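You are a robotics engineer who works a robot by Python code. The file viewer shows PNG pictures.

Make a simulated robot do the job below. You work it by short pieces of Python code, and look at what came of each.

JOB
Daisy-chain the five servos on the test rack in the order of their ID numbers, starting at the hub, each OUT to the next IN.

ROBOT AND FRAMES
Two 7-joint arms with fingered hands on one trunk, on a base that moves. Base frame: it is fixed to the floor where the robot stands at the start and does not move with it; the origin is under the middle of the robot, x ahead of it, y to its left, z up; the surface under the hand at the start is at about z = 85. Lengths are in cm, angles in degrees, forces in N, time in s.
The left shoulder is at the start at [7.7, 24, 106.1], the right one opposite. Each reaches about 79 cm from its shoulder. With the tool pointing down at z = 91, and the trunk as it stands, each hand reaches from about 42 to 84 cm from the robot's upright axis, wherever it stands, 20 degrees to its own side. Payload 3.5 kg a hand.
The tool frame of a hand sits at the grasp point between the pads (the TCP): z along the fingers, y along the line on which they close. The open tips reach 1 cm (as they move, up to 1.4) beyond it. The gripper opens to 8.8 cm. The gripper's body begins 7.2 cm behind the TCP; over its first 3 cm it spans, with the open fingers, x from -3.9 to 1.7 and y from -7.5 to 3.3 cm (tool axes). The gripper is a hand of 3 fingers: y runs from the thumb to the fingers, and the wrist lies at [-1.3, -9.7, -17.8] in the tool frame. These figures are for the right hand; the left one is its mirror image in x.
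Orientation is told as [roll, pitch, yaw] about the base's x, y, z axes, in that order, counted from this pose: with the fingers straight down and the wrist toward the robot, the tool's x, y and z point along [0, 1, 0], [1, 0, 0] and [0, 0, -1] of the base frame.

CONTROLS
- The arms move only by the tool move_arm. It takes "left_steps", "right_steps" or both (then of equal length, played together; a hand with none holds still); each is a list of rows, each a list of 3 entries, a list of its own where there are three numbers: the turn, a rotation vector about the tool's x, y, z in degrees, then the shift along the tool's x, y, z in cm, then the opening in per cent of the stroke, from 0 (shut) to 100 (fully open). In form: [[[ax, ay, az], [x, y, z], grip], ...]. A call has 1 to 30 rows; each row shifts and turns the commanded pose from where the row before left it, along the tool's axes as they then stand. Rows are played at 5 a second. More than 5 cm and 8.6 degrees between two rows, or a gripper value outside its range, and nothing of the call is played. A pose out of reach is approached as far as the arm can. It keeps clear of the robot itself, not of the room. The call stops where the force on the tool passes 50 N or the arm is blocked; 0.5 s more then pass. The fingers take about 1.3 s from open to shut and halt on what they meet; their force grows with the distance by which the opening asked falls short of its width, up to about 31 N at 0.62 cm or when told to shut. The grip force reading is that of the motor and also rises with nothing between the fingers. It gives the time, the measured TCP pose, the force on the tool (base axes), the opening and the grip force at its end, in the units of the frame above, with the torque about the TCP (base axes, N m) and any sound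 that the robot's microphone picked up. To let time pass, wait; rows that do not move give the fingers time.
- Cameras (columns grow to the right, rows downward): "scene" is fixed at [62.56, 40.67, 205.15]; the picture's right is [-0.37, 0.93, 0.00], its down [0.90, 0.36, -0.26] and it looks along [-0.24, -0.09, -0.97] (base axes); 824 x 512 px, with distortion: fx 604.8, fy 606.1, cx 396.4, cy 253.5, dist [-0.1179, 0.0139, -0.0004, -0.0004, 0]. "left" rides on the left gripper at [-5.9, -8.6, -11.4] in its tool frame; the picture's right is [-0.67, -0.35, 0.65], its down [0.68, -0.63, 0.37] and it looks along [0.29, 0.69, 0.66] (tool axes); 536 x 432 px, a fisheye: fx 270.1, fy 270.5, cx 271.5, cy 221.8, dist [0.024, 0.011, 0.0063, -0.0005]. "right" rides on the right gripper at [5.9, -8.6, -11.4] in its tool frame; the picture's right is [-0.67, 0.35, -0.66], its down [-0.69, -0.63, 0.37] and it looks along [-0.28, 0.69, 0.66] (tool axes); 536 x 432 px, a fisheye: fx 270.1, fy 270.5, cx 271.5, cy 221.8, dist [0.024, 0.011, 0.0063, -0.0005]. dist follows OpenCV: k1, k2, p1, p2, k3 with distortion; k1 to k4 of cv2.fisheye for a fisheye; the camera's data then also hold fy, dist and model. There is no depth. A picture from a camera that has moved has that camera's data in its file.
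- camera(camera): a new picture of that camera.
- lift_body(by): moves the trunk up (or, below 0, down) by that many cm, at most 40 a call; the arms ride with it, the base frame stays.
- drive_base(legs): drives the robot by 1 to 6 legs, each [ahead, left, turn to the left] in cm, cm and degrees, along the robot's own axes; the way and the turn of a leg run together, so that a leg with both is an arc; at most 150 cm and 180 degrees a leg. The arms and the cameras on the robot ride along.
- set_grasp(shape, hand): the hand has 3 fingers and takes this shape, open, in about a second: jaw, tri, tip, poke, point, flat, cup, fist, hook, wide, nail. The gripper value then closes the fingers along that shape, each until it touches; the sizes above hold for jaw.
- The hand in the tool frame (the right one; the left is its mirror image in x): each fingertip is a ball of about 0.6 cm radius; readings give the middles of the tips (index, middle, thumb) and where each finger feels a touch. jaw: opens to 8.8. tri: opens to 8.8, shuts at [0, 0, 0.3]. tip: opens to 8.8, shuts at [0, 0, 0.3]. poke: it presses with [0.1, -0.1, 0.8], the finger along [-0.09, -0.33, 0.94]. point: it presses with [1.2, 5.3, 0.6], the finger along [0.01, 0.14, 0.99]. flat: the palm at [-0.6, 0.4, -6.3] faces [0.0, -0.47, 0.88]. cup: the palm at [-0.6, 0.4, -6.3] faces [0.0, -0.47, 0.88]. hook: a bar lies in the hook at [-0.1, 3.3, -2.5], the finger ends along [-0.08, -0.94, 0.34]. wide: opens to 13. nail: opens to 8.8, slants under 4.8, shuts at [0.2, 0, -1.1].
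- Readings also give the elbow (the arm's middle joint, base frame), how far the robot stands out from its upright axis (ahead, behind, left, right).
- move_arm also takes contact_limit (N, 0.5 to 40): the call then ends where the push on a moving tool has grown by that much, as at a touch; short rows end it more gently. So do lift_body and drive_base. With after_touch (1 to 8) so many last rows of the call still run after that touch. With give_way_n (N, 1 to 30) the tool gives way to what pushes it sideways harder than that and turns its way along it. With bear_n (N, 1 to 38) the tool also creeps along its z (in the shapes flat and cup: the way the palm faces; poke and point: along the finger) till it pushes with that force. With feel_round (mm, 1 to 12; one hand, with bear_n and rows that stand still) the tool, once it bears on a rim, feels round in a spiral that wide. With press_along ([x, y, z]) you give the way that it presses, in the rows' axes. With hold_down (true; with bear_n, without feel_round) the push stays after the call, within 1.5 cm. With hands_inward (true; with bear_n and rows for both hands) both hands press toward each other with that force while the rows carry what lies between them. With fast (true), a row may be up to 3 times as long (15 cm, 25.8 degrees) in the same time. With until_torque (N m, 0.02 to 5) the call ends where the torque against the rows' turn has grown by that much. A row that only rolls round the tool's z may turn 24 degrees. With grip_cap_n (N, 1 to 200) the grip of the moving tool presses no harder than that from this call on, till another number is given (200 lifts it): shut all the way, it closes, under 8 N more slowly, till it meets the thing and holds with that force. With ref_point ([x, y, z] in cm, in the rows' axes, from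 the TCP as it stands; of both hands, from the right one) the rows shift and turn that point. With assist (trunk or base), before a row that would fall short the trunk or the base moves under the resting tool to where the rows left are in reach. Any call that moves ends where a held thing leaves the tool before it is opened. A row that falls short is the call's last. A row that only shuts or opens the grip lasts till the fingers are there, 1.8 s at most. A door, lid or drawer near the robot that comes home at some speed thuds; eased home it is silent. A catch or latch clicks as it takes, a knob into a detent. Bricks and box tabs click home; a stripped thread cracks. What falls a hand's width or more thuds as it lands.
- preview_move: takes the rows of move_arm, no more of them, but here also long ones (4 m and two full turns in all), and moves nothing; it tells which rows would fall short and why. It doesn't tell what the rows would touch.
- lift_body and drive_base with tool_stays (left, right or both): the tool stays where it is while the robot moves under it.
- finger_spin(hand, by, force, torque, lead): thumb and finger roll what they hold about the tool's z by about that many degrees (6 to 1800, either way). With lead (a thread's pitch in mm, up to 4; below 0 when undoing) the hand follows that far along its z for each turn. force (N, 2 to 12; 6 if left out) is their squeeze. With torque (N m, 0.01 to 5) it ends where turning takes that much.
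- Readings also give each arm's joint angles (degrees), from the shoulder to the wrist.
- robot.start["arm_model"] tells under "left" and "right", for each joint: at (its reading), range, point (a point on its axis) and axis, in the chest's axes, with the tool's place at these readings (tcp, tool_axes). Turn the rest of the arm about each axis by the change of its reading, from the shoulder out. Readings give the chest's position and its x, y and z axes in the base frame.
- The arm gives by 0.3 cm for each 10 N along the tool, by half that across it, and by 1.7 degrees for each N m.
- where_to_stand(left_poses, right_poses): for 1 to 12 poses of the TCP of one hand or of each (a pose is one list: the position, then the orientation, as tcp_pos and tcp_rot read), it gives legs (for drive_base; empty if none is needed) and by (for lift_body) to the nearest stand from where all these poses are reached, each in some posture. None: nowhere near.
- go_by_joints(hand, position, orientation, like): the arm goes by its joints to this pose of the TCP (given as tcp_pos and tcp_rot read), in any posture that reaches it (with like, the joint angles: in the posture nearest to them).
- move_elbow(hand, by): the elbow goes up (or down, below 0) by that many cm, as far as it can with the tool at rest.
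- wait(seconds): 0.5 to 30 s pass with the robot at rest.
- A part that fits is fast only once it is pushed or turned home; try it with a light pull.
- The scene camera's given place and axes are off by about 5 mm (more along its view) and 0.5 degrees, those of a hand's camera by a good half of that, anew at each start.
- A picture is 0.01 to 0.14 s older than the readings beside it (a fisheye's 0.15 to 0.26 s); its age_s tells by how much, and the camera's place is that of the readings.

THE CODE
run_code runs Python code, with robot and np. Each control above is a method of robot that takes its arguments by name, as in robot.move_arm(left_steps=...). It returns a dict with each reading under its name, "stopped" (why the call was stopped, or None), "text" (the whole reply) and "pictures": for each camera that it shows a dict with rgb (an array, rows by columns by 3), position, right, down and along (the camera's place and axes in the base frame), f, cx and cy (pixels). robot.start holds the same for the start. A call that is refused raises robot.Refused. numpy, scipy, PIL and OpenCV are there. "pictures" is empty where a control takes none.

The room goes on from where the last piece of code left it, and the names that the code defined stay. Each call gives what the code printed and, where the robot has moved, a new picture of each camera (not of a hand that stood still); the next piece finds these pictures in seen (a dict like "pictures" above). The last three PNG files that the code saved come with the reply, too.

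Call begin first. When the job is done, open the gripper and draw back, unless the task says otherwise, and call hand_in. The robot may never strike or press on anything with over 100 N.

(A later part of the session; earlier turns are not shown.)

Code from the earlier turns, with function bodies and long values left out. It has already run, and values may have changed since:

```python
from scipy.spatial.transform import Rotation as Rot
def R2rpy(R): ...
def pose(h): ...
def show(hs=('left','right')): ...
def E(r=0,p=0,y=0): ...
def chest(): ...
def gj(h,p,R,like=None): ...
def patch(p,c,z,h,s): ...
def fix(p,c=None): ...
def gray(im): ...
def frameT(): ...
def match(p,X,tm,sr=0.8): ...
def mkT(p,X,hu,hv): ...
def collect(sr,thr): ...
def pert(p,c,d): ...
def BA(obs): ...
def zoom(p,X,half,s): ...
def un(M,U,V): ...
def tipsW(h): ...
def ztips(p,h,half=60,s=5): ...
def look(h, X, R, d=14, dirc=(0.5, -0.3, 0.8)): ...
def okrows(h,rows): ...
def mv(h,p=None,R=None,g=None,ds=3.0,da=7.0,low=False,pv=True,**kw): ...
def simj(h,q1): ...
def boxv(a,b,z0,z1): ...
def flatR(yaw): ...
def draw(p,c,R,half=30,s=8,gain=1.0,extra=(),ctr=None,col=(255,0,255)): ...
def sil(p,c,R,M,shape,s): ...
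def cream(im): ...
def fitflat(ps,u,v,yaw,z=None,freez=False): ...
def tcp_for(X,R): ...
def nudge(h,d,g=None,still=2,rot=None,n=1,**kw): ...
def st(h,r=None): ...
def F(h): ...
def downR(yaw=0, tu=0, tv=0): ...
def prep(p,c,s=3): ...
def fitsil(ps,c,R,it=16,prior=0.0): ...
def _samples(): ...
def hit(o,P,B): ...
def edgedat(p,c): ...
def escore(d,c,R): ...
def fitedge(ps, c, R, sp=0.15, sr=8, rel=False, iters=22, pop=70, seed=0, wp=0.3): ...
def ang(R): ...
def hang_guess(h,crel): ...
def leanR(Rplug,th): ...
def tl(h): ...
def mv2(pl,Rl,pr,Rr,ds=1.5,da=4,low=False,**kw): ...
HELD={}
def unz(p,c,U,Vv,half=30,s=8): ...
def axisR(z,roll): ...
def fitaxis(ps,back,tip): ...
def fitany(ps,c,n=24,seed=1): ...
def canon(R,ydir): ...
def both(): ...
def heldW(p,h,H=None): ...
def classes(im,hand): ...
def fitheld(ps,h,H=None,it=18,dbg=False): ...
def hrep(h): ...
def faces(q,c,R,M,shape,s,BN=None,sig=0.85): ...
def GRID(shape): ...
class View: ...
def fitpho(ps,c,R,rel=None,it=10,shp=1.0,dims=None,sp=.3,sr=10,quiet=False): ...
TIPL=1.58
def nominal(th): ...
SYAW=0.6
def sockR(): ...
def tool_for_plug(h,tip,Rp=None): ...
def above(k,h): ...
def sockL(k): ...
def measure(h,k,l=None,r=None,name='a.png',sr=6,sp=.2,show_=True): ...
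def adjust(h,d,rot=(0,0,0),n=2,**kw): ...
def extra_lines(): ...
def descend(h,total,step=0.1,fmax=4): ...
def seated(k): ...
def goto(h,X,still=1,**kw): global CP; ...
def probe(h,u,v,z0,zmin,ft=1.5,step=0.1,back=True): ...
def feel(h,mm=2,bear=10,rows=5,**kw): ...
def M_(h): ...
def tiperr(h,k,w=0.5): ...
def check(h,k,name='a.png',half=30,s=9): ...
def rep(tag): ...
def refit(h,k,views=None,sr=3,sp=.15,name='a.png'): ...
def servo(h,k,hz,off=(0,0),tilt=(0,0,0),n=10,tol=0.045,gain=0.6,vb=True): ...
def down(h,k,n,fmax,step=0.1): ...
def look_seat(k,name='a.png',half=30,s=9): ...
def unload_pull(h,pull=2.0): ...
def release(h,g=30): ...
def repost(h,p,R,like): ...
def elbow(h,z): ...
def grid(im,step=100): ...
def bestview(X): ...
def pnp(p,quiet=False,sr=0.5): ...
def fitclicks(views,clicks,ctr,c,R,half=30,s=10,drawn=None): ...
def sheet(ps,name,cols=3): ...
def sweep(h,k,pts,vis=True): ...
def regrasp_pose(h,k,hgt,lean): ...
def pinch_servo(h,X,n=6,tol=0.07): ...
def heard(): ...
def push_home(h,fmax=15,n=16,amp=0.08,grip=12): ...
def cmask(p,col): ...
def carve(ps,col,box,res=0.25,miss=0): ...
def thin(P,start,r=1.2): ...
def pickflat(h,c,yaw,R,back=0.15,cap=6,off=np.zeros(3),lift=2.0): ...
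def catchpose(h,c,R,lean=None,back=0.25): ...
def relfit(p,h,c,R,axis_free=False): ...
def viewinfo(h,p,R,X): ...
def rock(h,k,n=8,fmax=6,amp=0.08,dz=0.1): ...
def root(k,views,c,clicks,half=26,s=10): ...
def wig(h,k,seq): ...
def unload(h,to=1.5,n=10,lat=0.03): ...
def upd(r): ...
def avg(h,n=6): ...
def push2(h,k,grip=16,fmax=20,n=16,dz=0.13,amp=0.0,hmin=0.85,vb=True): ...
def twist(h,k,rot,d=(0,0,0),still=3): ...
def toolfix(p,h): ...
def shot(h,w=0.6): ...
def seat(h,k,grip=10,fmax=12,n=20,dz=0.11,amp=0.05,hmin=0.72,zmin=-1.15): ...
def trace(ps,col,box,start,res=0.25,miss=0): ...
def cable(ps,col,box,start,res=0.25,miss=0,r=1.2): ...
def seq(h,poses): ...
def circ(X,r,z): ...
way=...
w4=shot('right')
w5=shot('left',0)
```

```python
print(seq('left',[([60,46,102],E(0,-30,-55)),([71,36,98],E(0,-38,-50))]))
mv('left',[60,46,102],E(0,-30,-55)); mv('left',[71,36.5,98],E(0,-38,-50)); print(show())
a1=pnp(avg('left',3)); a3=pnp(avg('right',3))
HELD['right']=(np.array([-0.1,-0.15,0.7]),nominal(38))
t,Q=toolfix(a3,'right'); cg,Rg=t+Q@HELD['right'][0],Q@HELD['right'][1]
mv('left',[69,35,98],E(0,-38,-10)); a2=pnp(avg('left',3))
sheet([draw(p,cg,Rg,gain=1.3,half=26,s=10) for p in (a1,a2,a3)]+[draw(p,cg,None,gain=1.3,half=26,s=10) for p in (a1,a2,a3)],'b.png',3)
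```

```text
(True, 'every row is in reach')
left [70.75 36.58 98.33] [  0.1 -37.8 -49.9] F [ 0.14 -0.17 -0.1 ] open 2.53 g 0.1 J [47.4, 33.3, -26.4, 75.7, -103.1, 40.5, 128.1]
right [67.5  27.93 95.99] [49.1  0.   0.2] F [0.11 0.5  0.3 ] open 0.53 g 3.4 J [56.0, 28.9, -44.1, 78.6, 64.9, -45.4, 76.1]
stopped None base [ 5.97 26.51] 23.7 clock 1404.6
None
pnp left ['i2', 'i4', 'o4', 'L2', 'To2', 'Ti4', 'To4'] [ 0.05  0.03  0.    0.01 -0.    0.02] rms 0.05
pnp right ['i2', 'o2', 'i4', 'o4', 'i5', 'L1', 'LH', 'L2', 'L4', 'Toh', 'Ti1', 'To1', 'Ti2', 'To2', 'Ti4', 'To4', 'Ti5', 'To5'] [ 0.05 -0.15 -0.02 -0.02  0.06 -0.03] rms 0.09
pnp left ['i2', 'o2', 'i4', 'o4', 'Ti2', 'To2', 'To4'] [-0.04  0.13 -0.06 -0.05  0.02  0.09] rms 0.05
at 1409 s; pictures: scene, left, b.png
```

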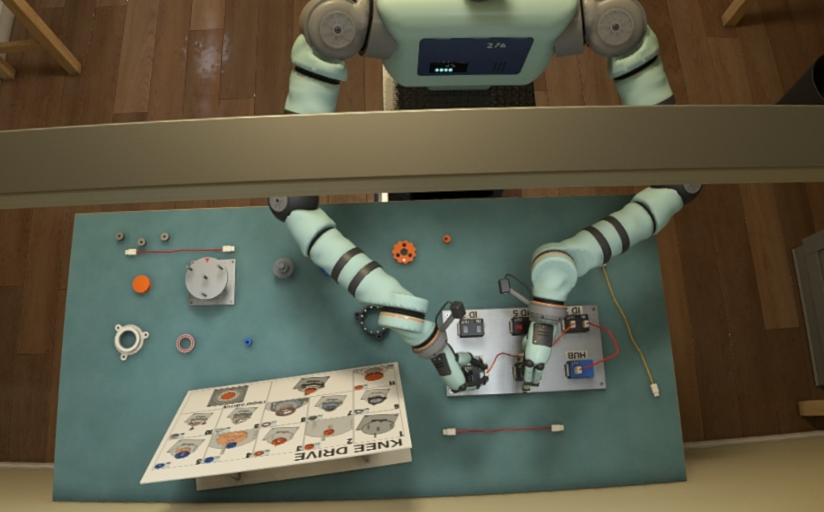

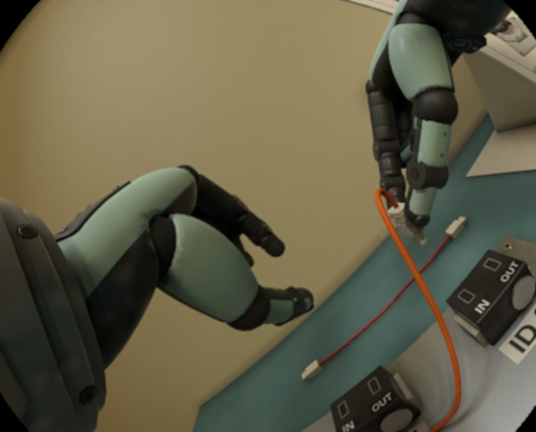

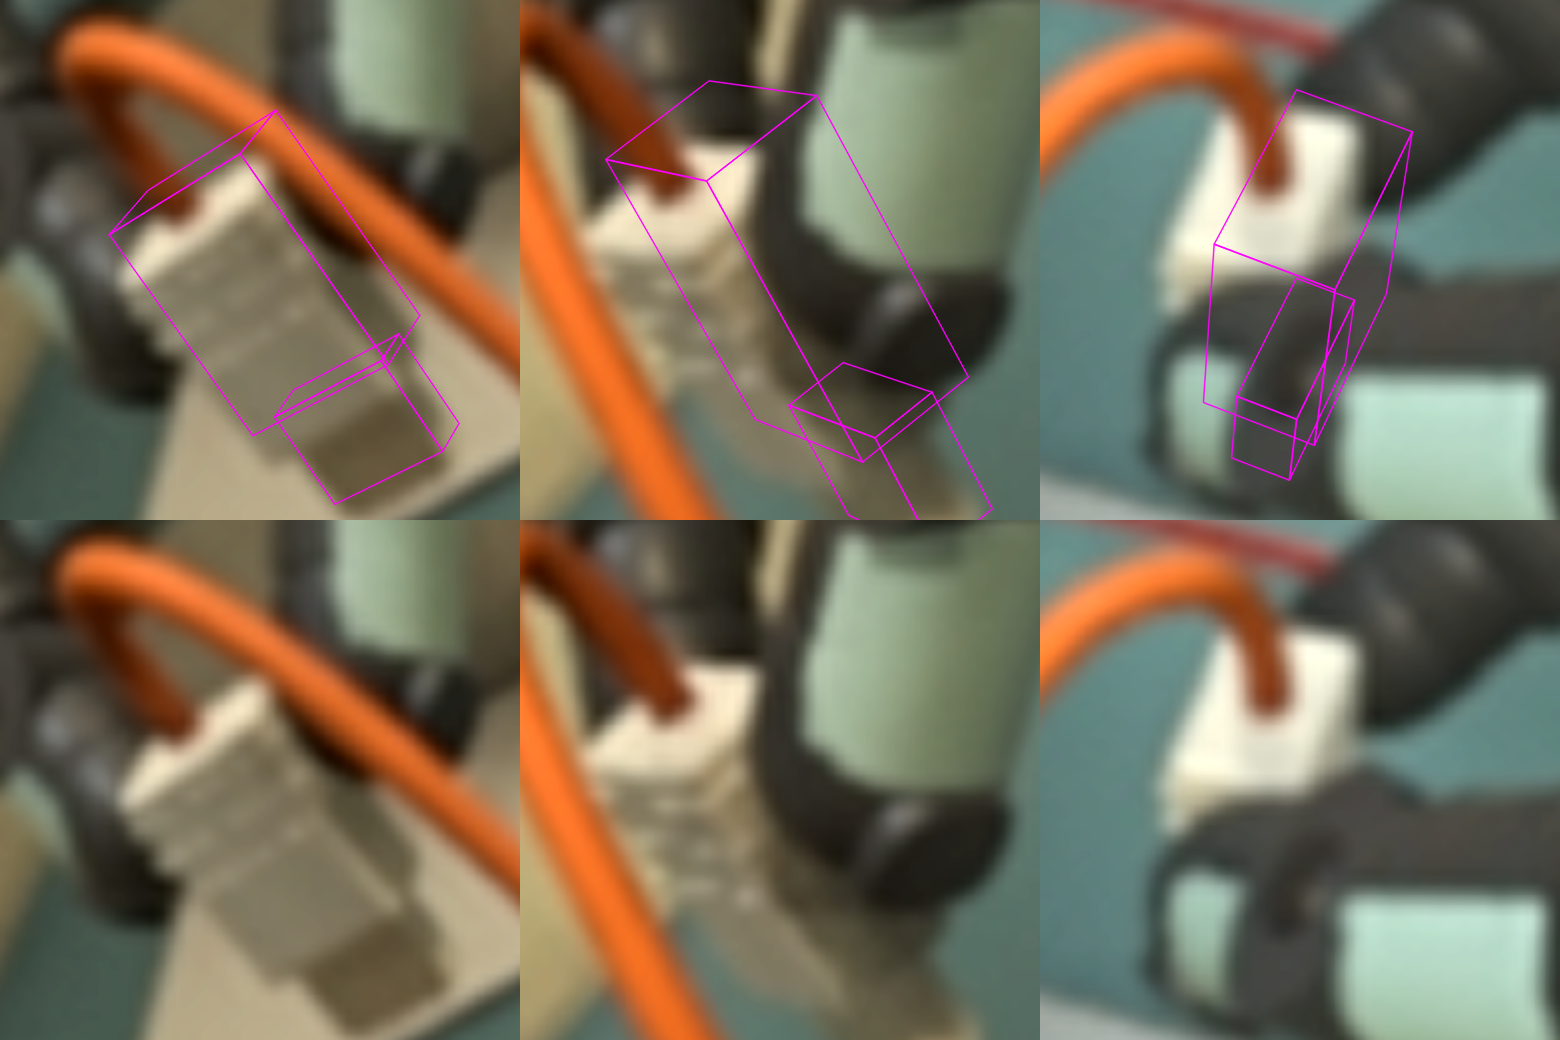

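```python
c,R=fitclicks([a1,a2,a3],[{'E':(187,208),'A':(122,283),'a':(272,465),'b':(400,385),'na':(352,519),'nb':(448,468)},{'E':(675,190),'A':(586,245),'B':(700,252),'C':(758,152)},{'E':(1270,183),'A':(1228,100),'D':(1358,118),'B':(1165,265)}],cg,cg,Rg,half=26,s=10)
print(c,ang(R))
c2,R2=fitpho([a1,a2,a3],c,R,shp=0.15,sp=0.1,sr=4,it=12,quiet=True); print(c2,ang(R2))
sheet([draw(p,c,R,gain=1.2,half=30,s=8) for p in (a1,a2,a3)]+[draw(p,c2,R2,gain=1.2,half=30,s=8) for p in (a1,a2,a3)],'b.png',3)
```

```text
click res [ 0.5  0.6 -0.8  0.2 -0.5 -0.   0.9  0.3 -0.4  0.   1.2 -0.6  0.4  0.4 -0.8 -0.6 -0.4  0.2  2.7 -0.6 -0.8  0.4  0.6 -0.1 -0.7 -0.1  0.4 -0.6]
[67.58 28.5  95.45] [ 0.41 -1.39  5.53]
[67.59 28.54 95.42] [ 1.1  -1.13  4.87]
at 1409 s; pictures: b.png
```

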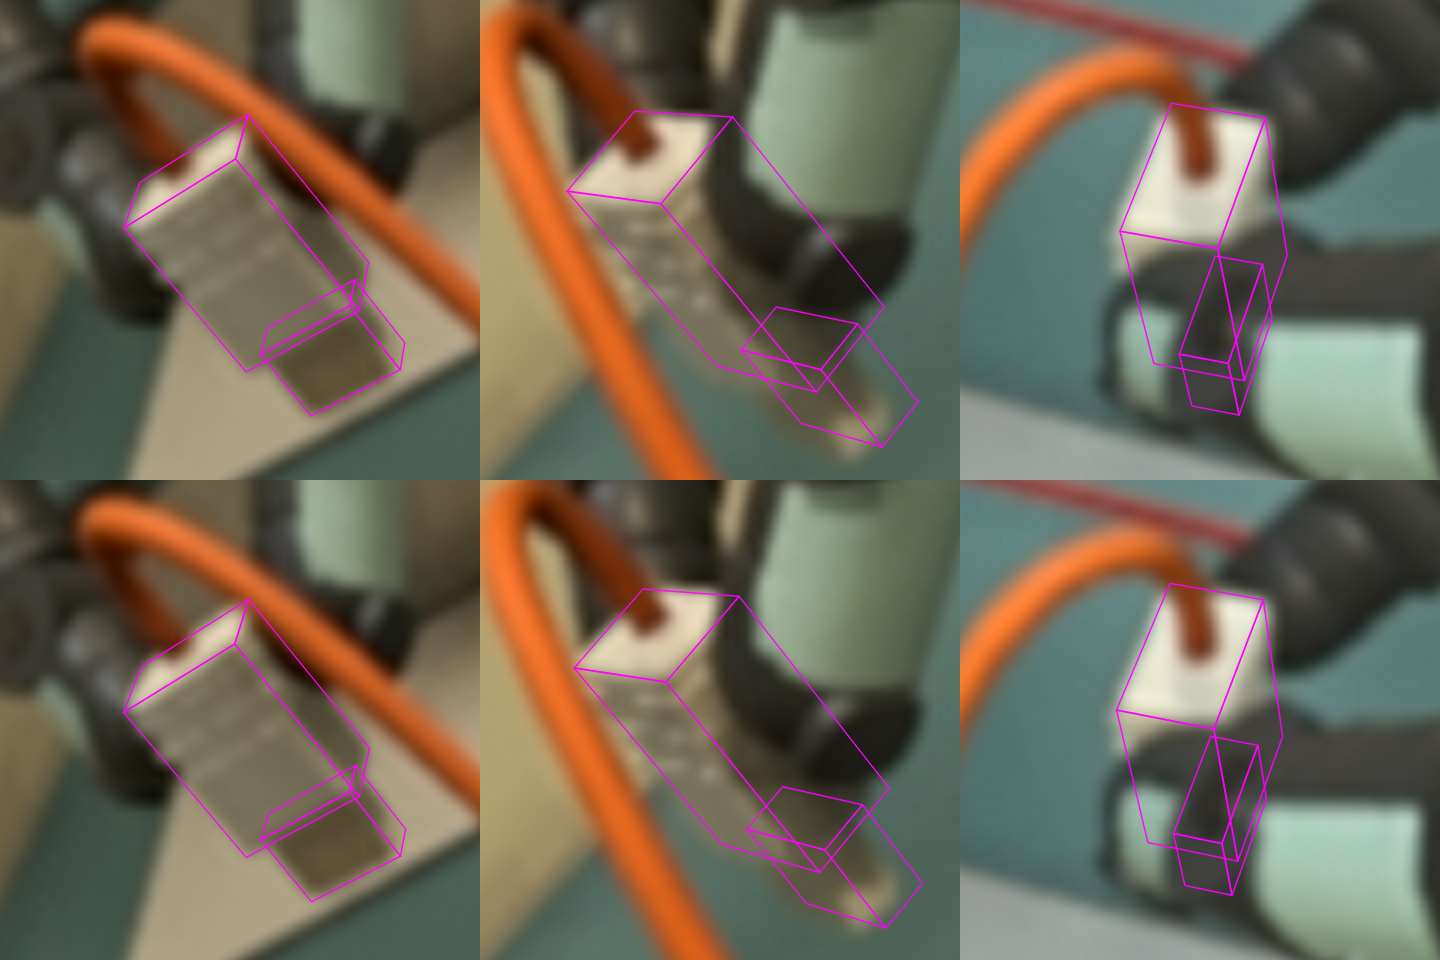

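```python
t,Q=toolfix(a3,'right'); HELD['right']=(Q.T@((c+c2)/2-t),Q.T@downR(5.2,1.2,-1.2)); hrep('right')
mv('left',[69.5,36,96],E(0,-38,-22))
t,Q=tool_for_plug('right',above('i2',2.0)); print(t,R2rpy(Q)); mv('right',t,Q,ds=0.6,da=2,low=True)
servo('right','i2',0.35,tol=0.04,gain=0.8,n=6); st('right'); q2,q,c,R=check('right','i2','b.png',half=28,s=9)
```

```text
right c [-0.08 -0.13  0.95] nose [-0.74  0.02  0.67] wide [0.07 1.   0.05] tip [-1.24 -0.1   2.01] tool rpy for plug down [47.82  1.17 -5.12]
[67.78 27.88 92.88] [47.82  1.17 -4.52]
err [ 0.12 -0.15  2.09] ang [ 0.02  0.18 -0.18] F [ 0.06 -0.35 -0.5 ]
err [-0.05  0.03  0.6 ] ang [-0.01  0.18 -0.19] F [0.91 0.58 0.3 ]
err [-0.02 -0.03  0.42] ang [ 0.02  0.21 -0.17] F [-0.06 -0.63  0.3 ]
[67.71 27.81 91.24] [47.8  1.2 -4.7] F [-0.06 -0.63  0.3 ] open 0.66 g 3.8 tips [ 0.01  0.95  0.47 -0.03 -0.99  0.26] []
tip [-0.02 -0.03  0.43] [ 0.02  0.21 -0.17]
at 1416 s; pictures: scene, right, left, b.png
```

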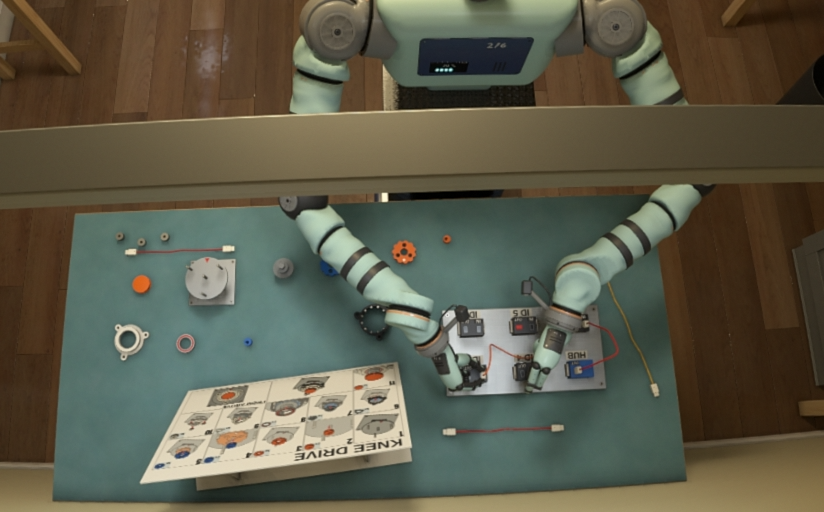

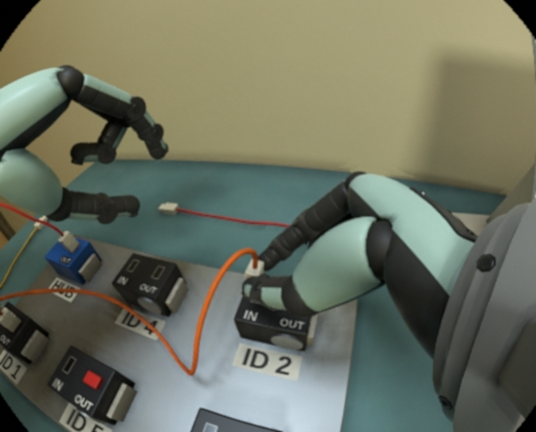

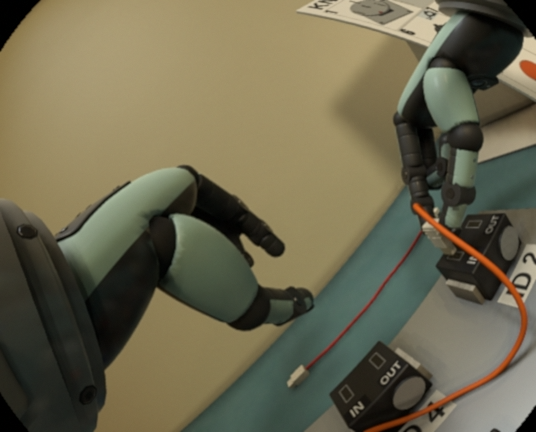

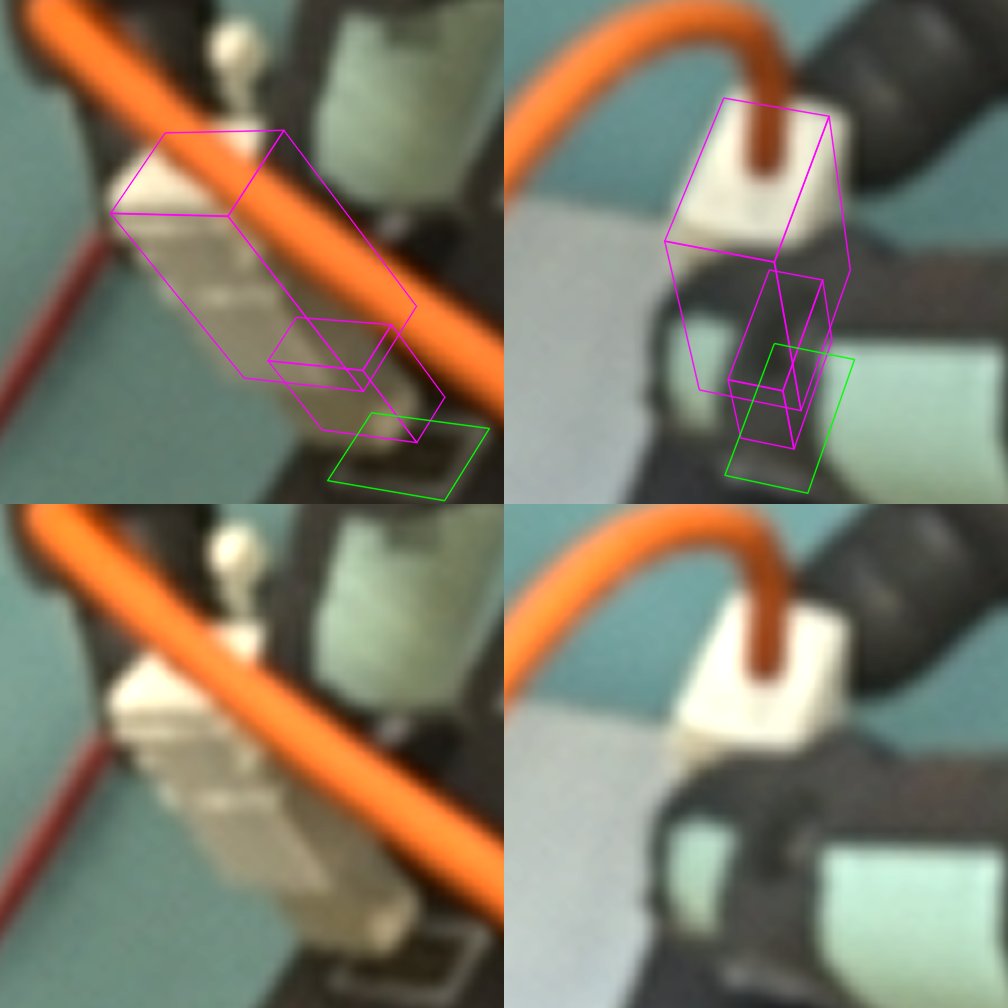

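```python
mv('left',[70,36.5,95],E(0,-38,-45),ds=1); qa=pnp(shot('left'),True)
refit('right','i2',views=[q2,qa],sr=4,sp=0.1,name='a.png')
servo('right','i2',0.15,tol=0.04,gain=0.8,n=5); q2,q,c,R=check('right','i2','b.png',half=28,s=9)
```

```text
right c [-0.11 -0.01  0.9 ] nose [-0.73  0.04  0.69] wide [0.17 0.98 0.12] tip [-1.25  0.05  1.98] tool rpy for plug down [ 46.52   2.34 -11.6 ]
tip [ 0.13 -0.05  0.43] [ 1.05 -1.22  6.25]
err [ 0.12 -0.05  0.43] ang [ 1.13 -1.15  6.26] F [-0.11 -0.5   0.3 ]
err [ 0.02 -0.01  0.25] ang [-0.1  -0.03  0.11] F [-0.63  0.06  0.1 ]
tip [ 0.02 -0.02  0.25] [-0.1  -0.04  0.12]
at 1421 s; pictures: scene, right, left, a.png, b.png
```

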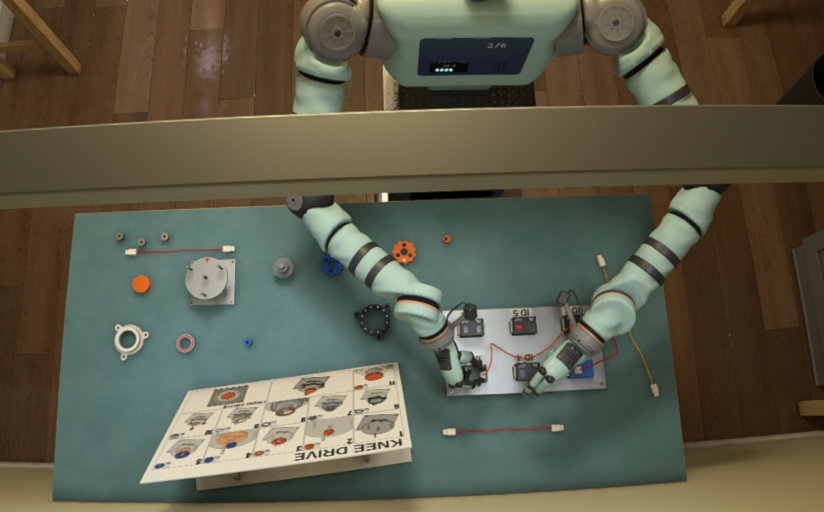

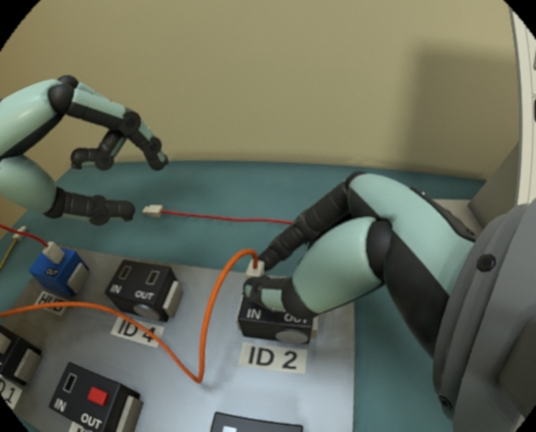

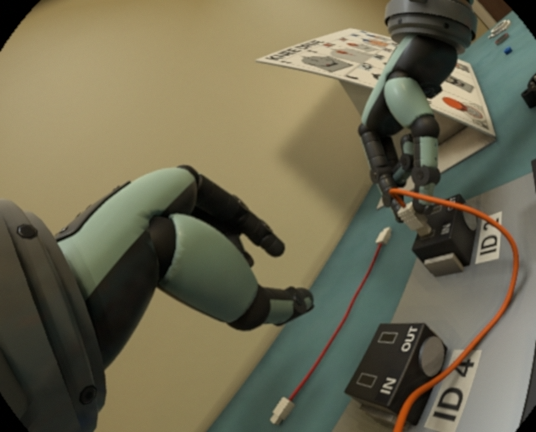

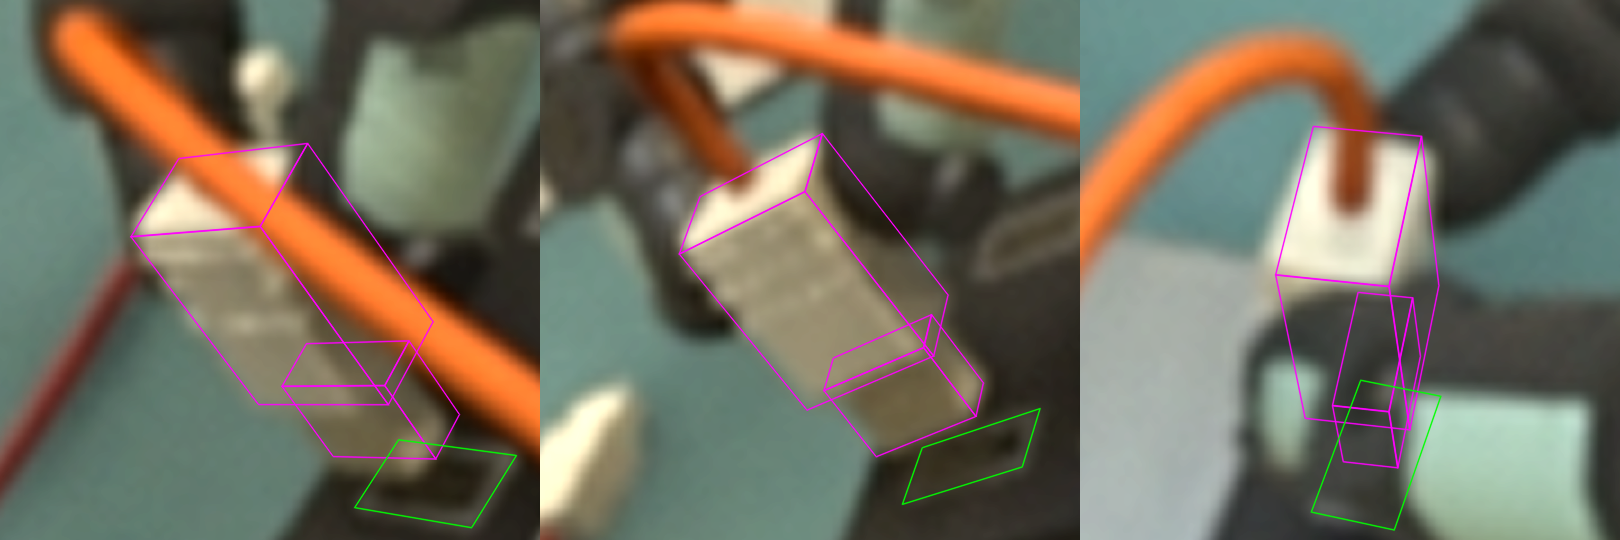

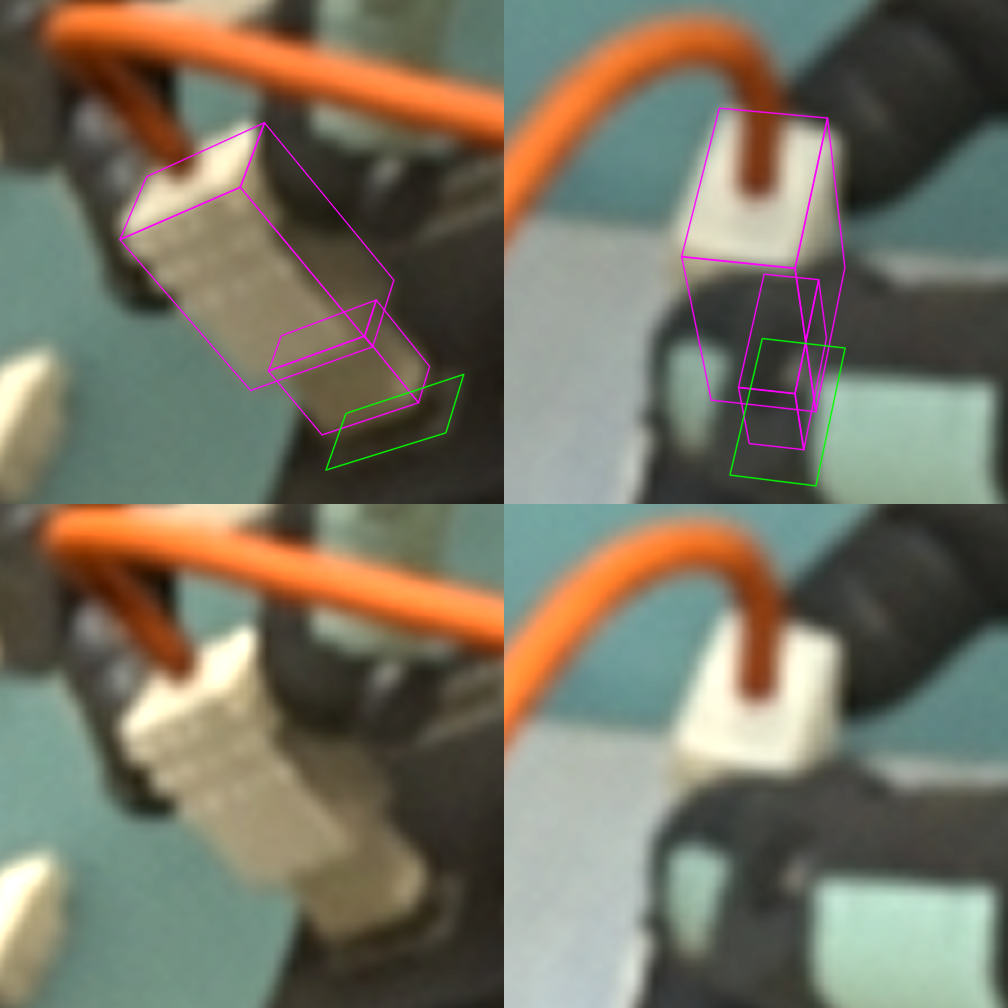

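```python
def tweak(h,rot=(0,0,0),d=(0,0,0)):
    t,Q=pose(h); c,R=HELD[h]; HELD[h]=(c+Q.T@np.array(d,float),Q.T@Rot.from_rotvec(np.radians(rot)).as_matrix()@Q@R)
tweak('right',(0,0,-5),(0,0.02,-0.03))
servo('right','i2',0.1,tol=0.04,gain=0.8,n=5); down('right','i2',7,1.6,step=0.09); st('right'); q2,q,c,R=check('right','i2','b.png',half=28,s=9)
```

```text
err [0.02 0.01 0.22] ang [-0.11 -0.03 -4.88] F [-0.42  0.29  0.5 ]
err [0.09 0.04 0.17] ang [-0.25  0.03 -0.28] F [-0.44 -0.25  0.2 ]
err [-0.06  0.03  0.01] ang [-0.24  0.03 -0.31] F [-0.6   0.37 -0.1 ]
err [0.1  0.04 0.07] ang [-0.23  0.05 -0.27] F [-0.26  0.66 -0.6 ]
err [ 0.02 -0.01  0.09] ang [-0.27  0.05 -0.31] F [-0.36  0.92  0.  ]
tip [-0.06 -0.06  0.01] F [-0.03  0.05 -0.24] []
tip [ 0.   -0.07 -0.04] F [-0.11 -0.23 -0.07] []
tip [ 0.03 -0.02 -0.13] F [ 0.11 -0.17  0.01] []
tip [ 0.03 -0.12 -0.22] F [-0.18 -0.26  2.17] []
[67.77 27.96 90.63] [46.4  2.1 -6.2] F [-0.52 -0.43  2.6 ] open 0.63 g 7.4 tips [ 0.1   0.82  0.41  0.08 -1.03  0.21] []
tip [ 0.03 -0.11 -0.24] [-0.17  0.05 -0.27]
at 1431 s; pictures: scene, right, b.png
```

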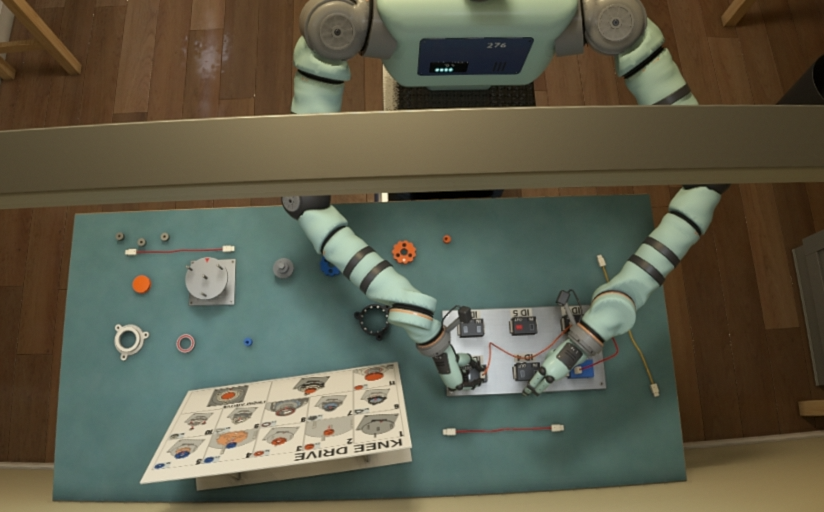

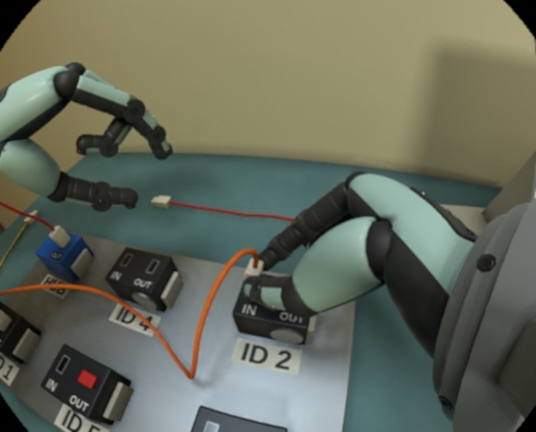

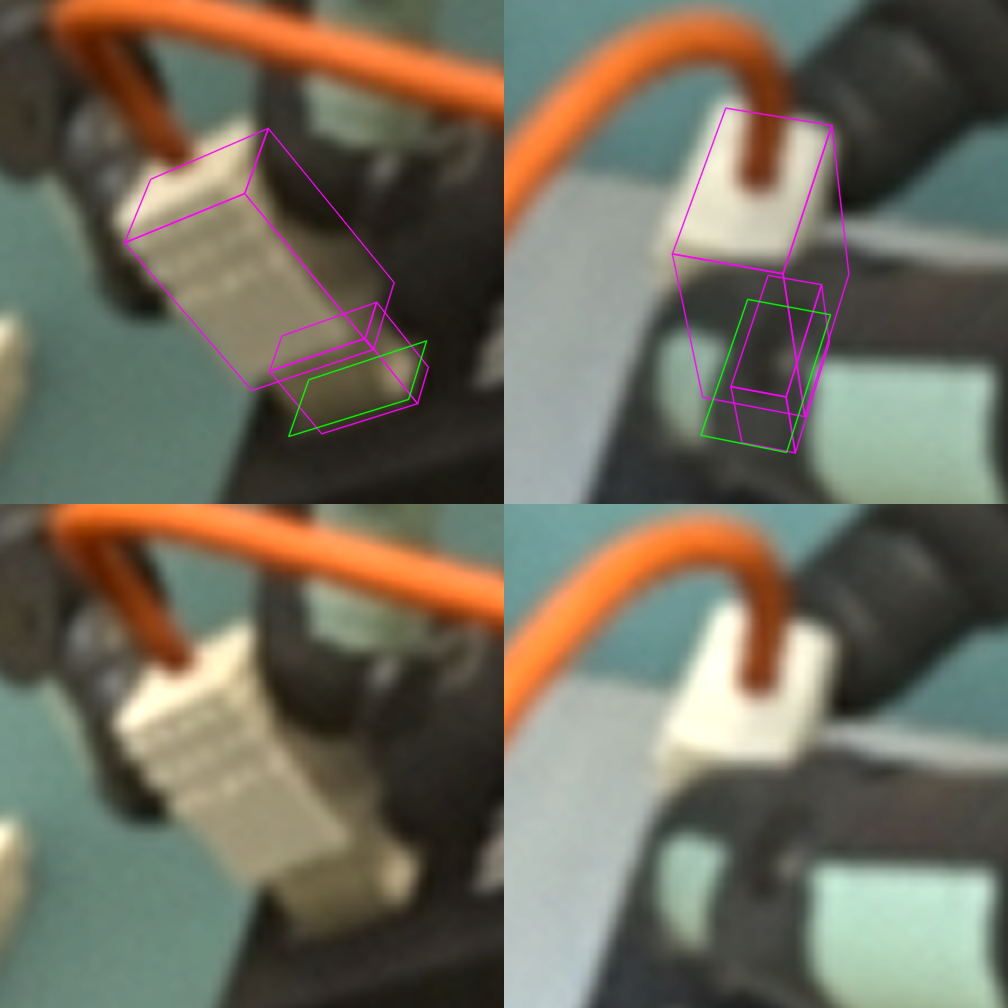

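```python
wig('right','i2',[((0.0,0.08,-0.05),(0,0,0)),((0.07,0.02,-0.08),(0,0,0)),((-0.14,0.02,-0.08),(0,0,0)),((0.14,0,-0.08),(0,0,0)),((-0.07,0,-0.08),(0,0,0))]); st('right')
q2,q,c,R=check('right','i2','b.png',half=28,s=9)
```

```text
(0.0, 0.08, -0.05) (0, 0, 0) tip [-0.03 -0.03 -0.26] [-0.2  0.1 -0.3] F [-0.16 -0.94  2.39] []
(0.07, 0.02, -0.08) (0, 0, 0) tip [ 0.05  0.01 -0.28] [-0.1 -0.  -0.3] F [-0.7  -1.33  3.75] []
(-0.14, 0.02, -0.08) (0, 0, 0) tip [-0.06 -0.05 -0.33] [-0.1 -0.  -0.3] F [ 0.96 -1.17  4.05] []
(0.14, 0, -0.08) (0, 0, 0) tip [ 0.03 -0.1  -0.39] [-0.  -0.  -0.2] F [-0.66 -1.83  5.07] []
(-0.07, 0, -0.08) (0, 0, 0) tip [-0.03 -0.04 -0.46] [-0.1 -0.  -0.3] F [-0.02 -1.77  4.36] []
[67.54 27.86 90.51] [46.6  2.1 -6.3] F [-0.37 -1.59  3.8 ] open 0.6 g 8.1 tips [ 0.1   0.82  0.41  0.08 -1.07  0.22] []
tip [-0.04 -0.03 -0.51] [-0.09 -0.02 -0.29]
at 1438 s; pictures: scene, b.png
```

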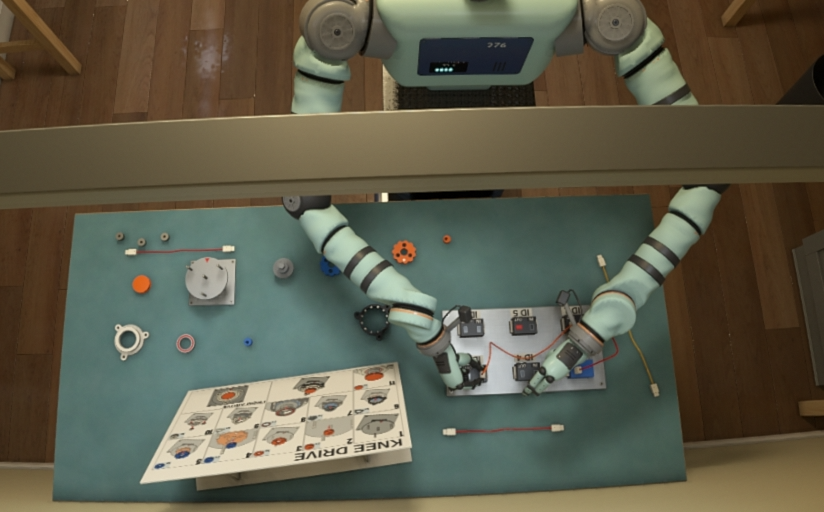

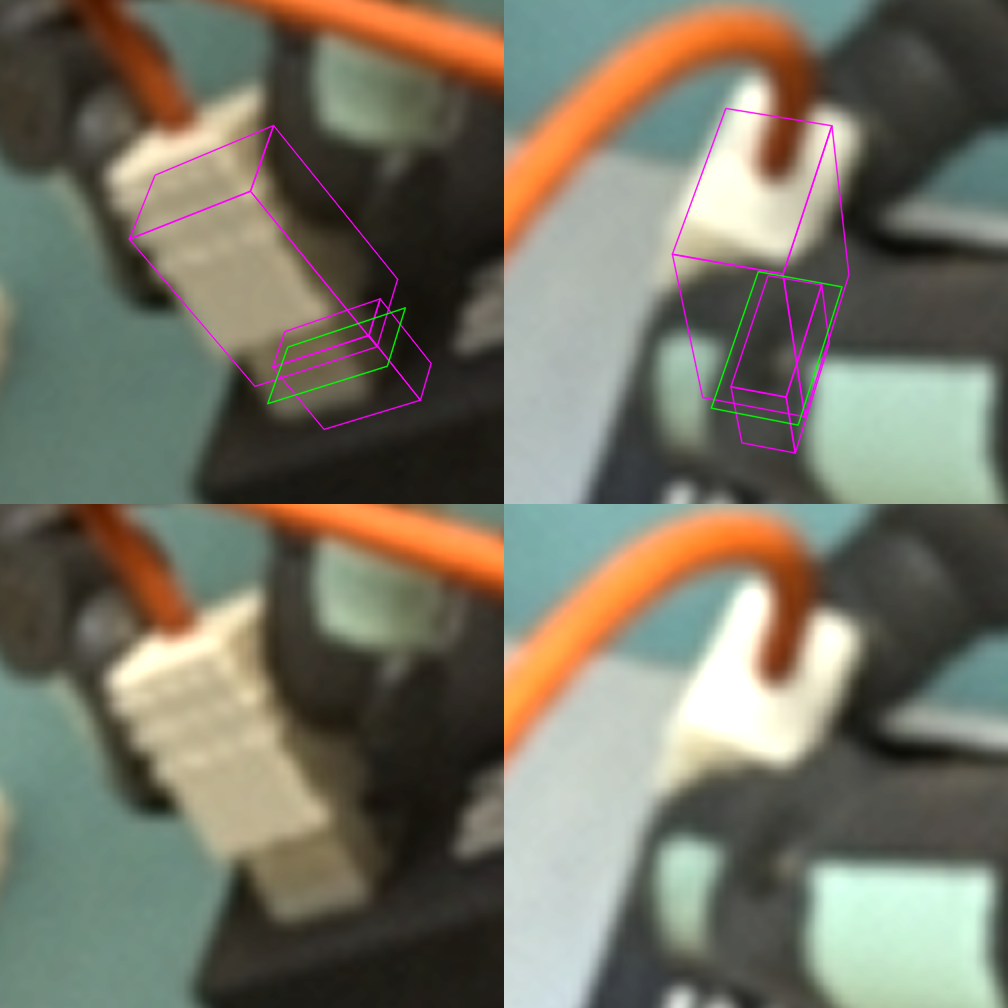

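```python
nudge('right',[0,-0.1,0.4],still=2); nudge('right',[0,0,0.8],n=2,still=3); st('right')
a1=pnp(avg('left',3),True); a3=pnp(avg('right',3),True)
t,Q=toolfix(a3,'right'); cg,Rg=t+Q@HELD['right'][0],Q@HELD['right'][1]
mv('left',[69,35,93.5],E(0,-40,-5),ds=1); a2=pnp(avg('left',3),True)
sheet([draw(p,cg,Rg,gain=1.1,half=30,s=9,extra=[sockL('i2')]) for p in (a1,a2,a3)]+[draw(p,cg,None,gain=1.15,half=30,s=9) for p in (a1,a2,a3)],'b.png',3)
```

```text
[67.58 28.02 91.44] [46.2  2.2 -6.3] F [-0.14 -0.06  0.41] open 0.64 g 3.5 tips [ 0.07  0.82  0.38  0.   -1.18  0.17] ['right_touch: [[0.1, 0.48, 0.37], -, [-0.05, -0.75, 0.32]]']
at 1443 s; pictures: scene, right, left, b.png
```

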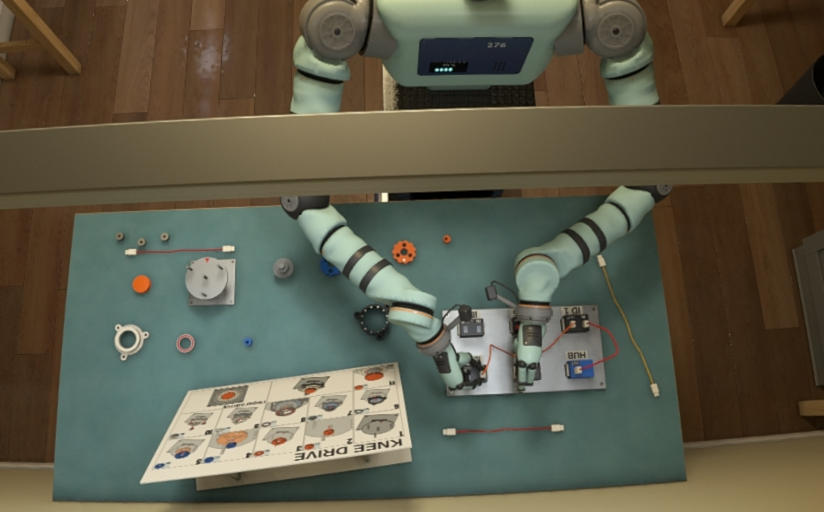

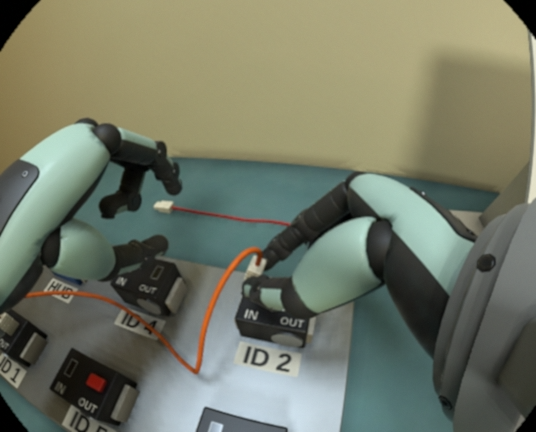

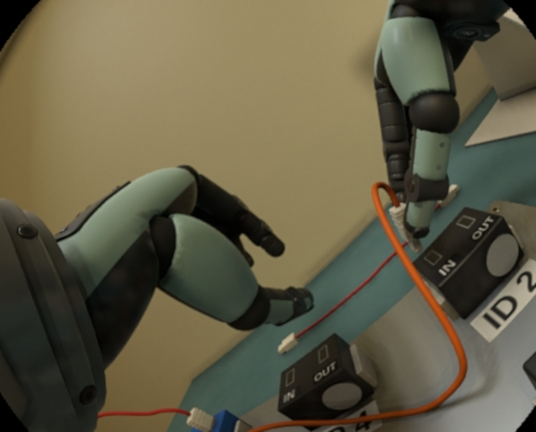

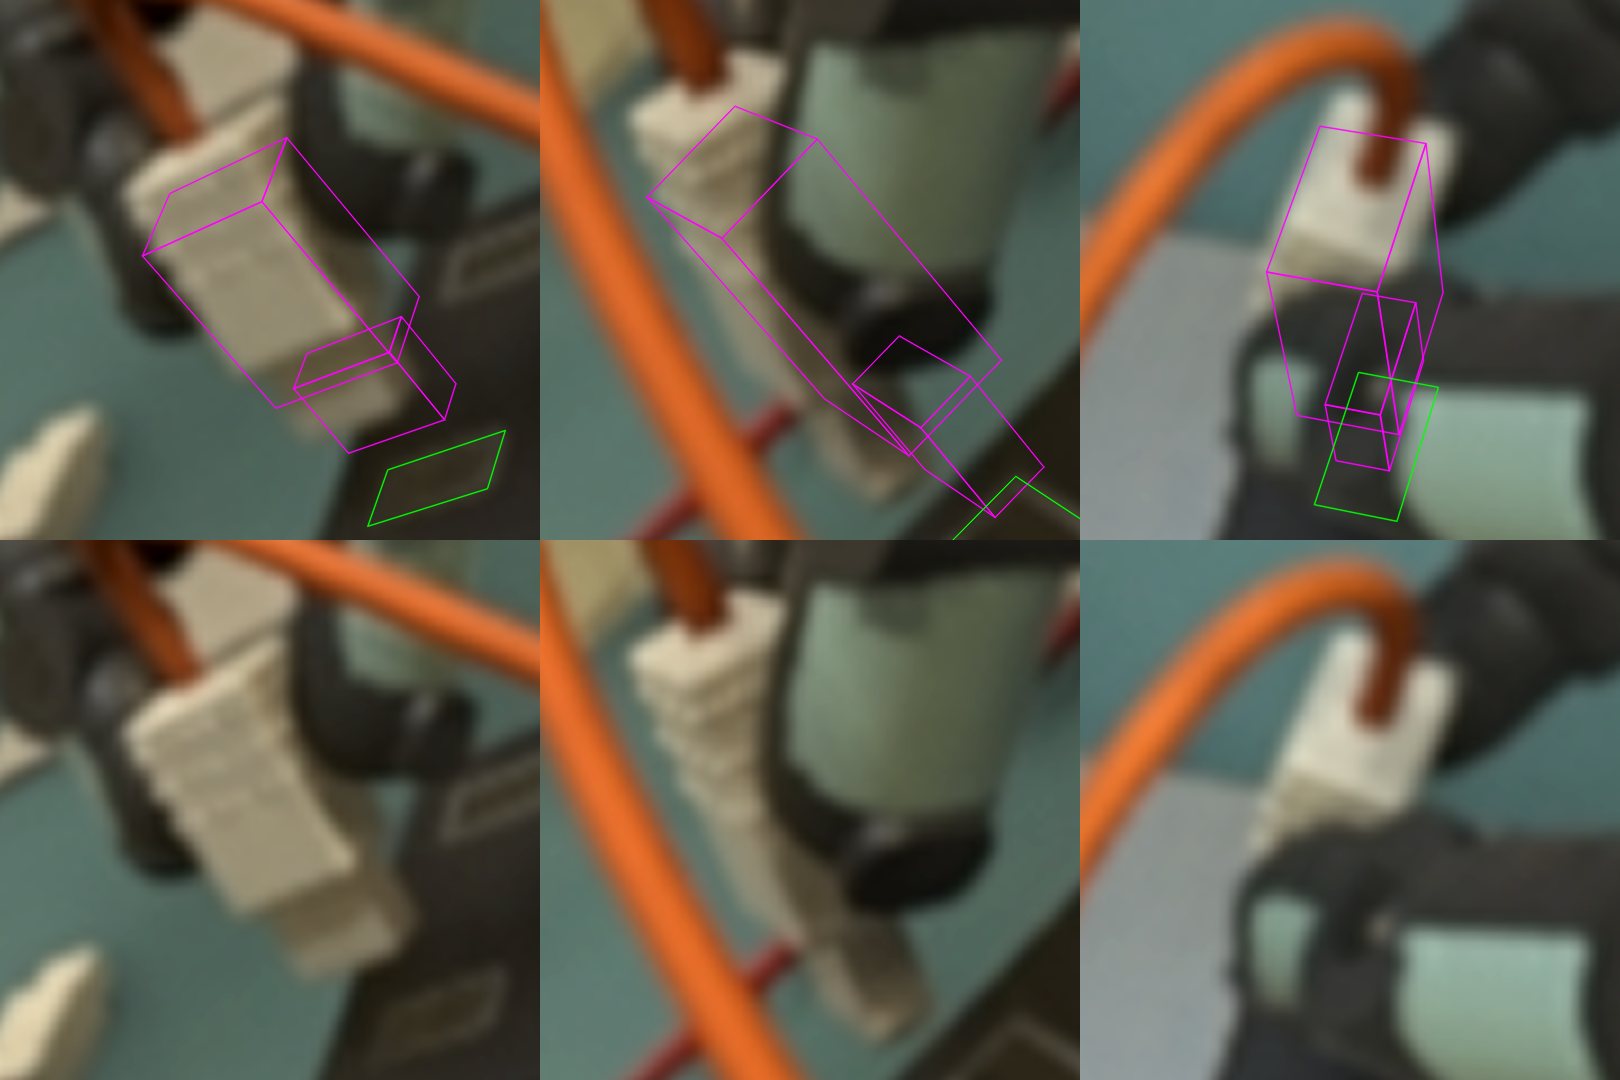

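```python
cl=[{'E':(183,138),'A':(125,198),'a':(242,375),'b':(355,322),'na':(308,438),'nb':(402,402)},
    {'E':(700,85),'A':(630,118),'C':(785,65),'nb':(882,500),'nc':(935,460)},
    {'E':(1375,178),'A':(1338,92),'D':(1455,130),'B':(1290,225),'C':(1408,265)}]
c1,R1=fitclicks([a1,a2,a3],cl,cg,cg,Rg,half=30,s=9)
print(c1,ang(R1)-[0,0,SYAW], c1+TIPL*R1[:,2]-above('i2',0), SYAW)
c2,R2=fitpho([a1,a2,a3],c1,R1,shp=0.15,sp=.1,sr=3,it=12,quiet=True)
print(c2,ang(R2)-[0,0,SYAW], c2+TIPL*R2[:,2]-above('i2',0))
sheet([draw(p,c1,R1,gain=1.4,half=30,s=9,extra=[sockL('i2')],ctr=cg) for p in (a1,a2,a3)]+[draw(p,c2,R2,gain=1.4,half=30,s=9,extra=[sockL('i2')],ctr=cg) for p in (a1,a2,a3)],'a.png',3)
sheet([draw(p,c1,None,gain=1.6,half=30,s=9,ctr=cg) for p in (a1,a2,a3)],'b.png',3)
```

```text
click res [ 0.5  0.  -1.5 -0.8 -0.5  0.1 -0.4 -0.1  0.4  0.3  0.1 -0.2  0.8  0.2 -0.9 -1.1  1.6 -0.2  0.7  1.4  1.6  1.8 -0.3 -0.6  0.9 -0.7 -0.3 -0.6 -0.2
 -0.2 -0.9 -0. ]
[67.57 28.48 91.24] [15.54  4.43 -1.19] [-0.23  0.37  1.11] 0.6
[67.54 28.52 91.23] [14.49  2.29 -2.8 ] [-0.2   0.38  1.09]
at 1443 s; pictures: a.png, b.png
```

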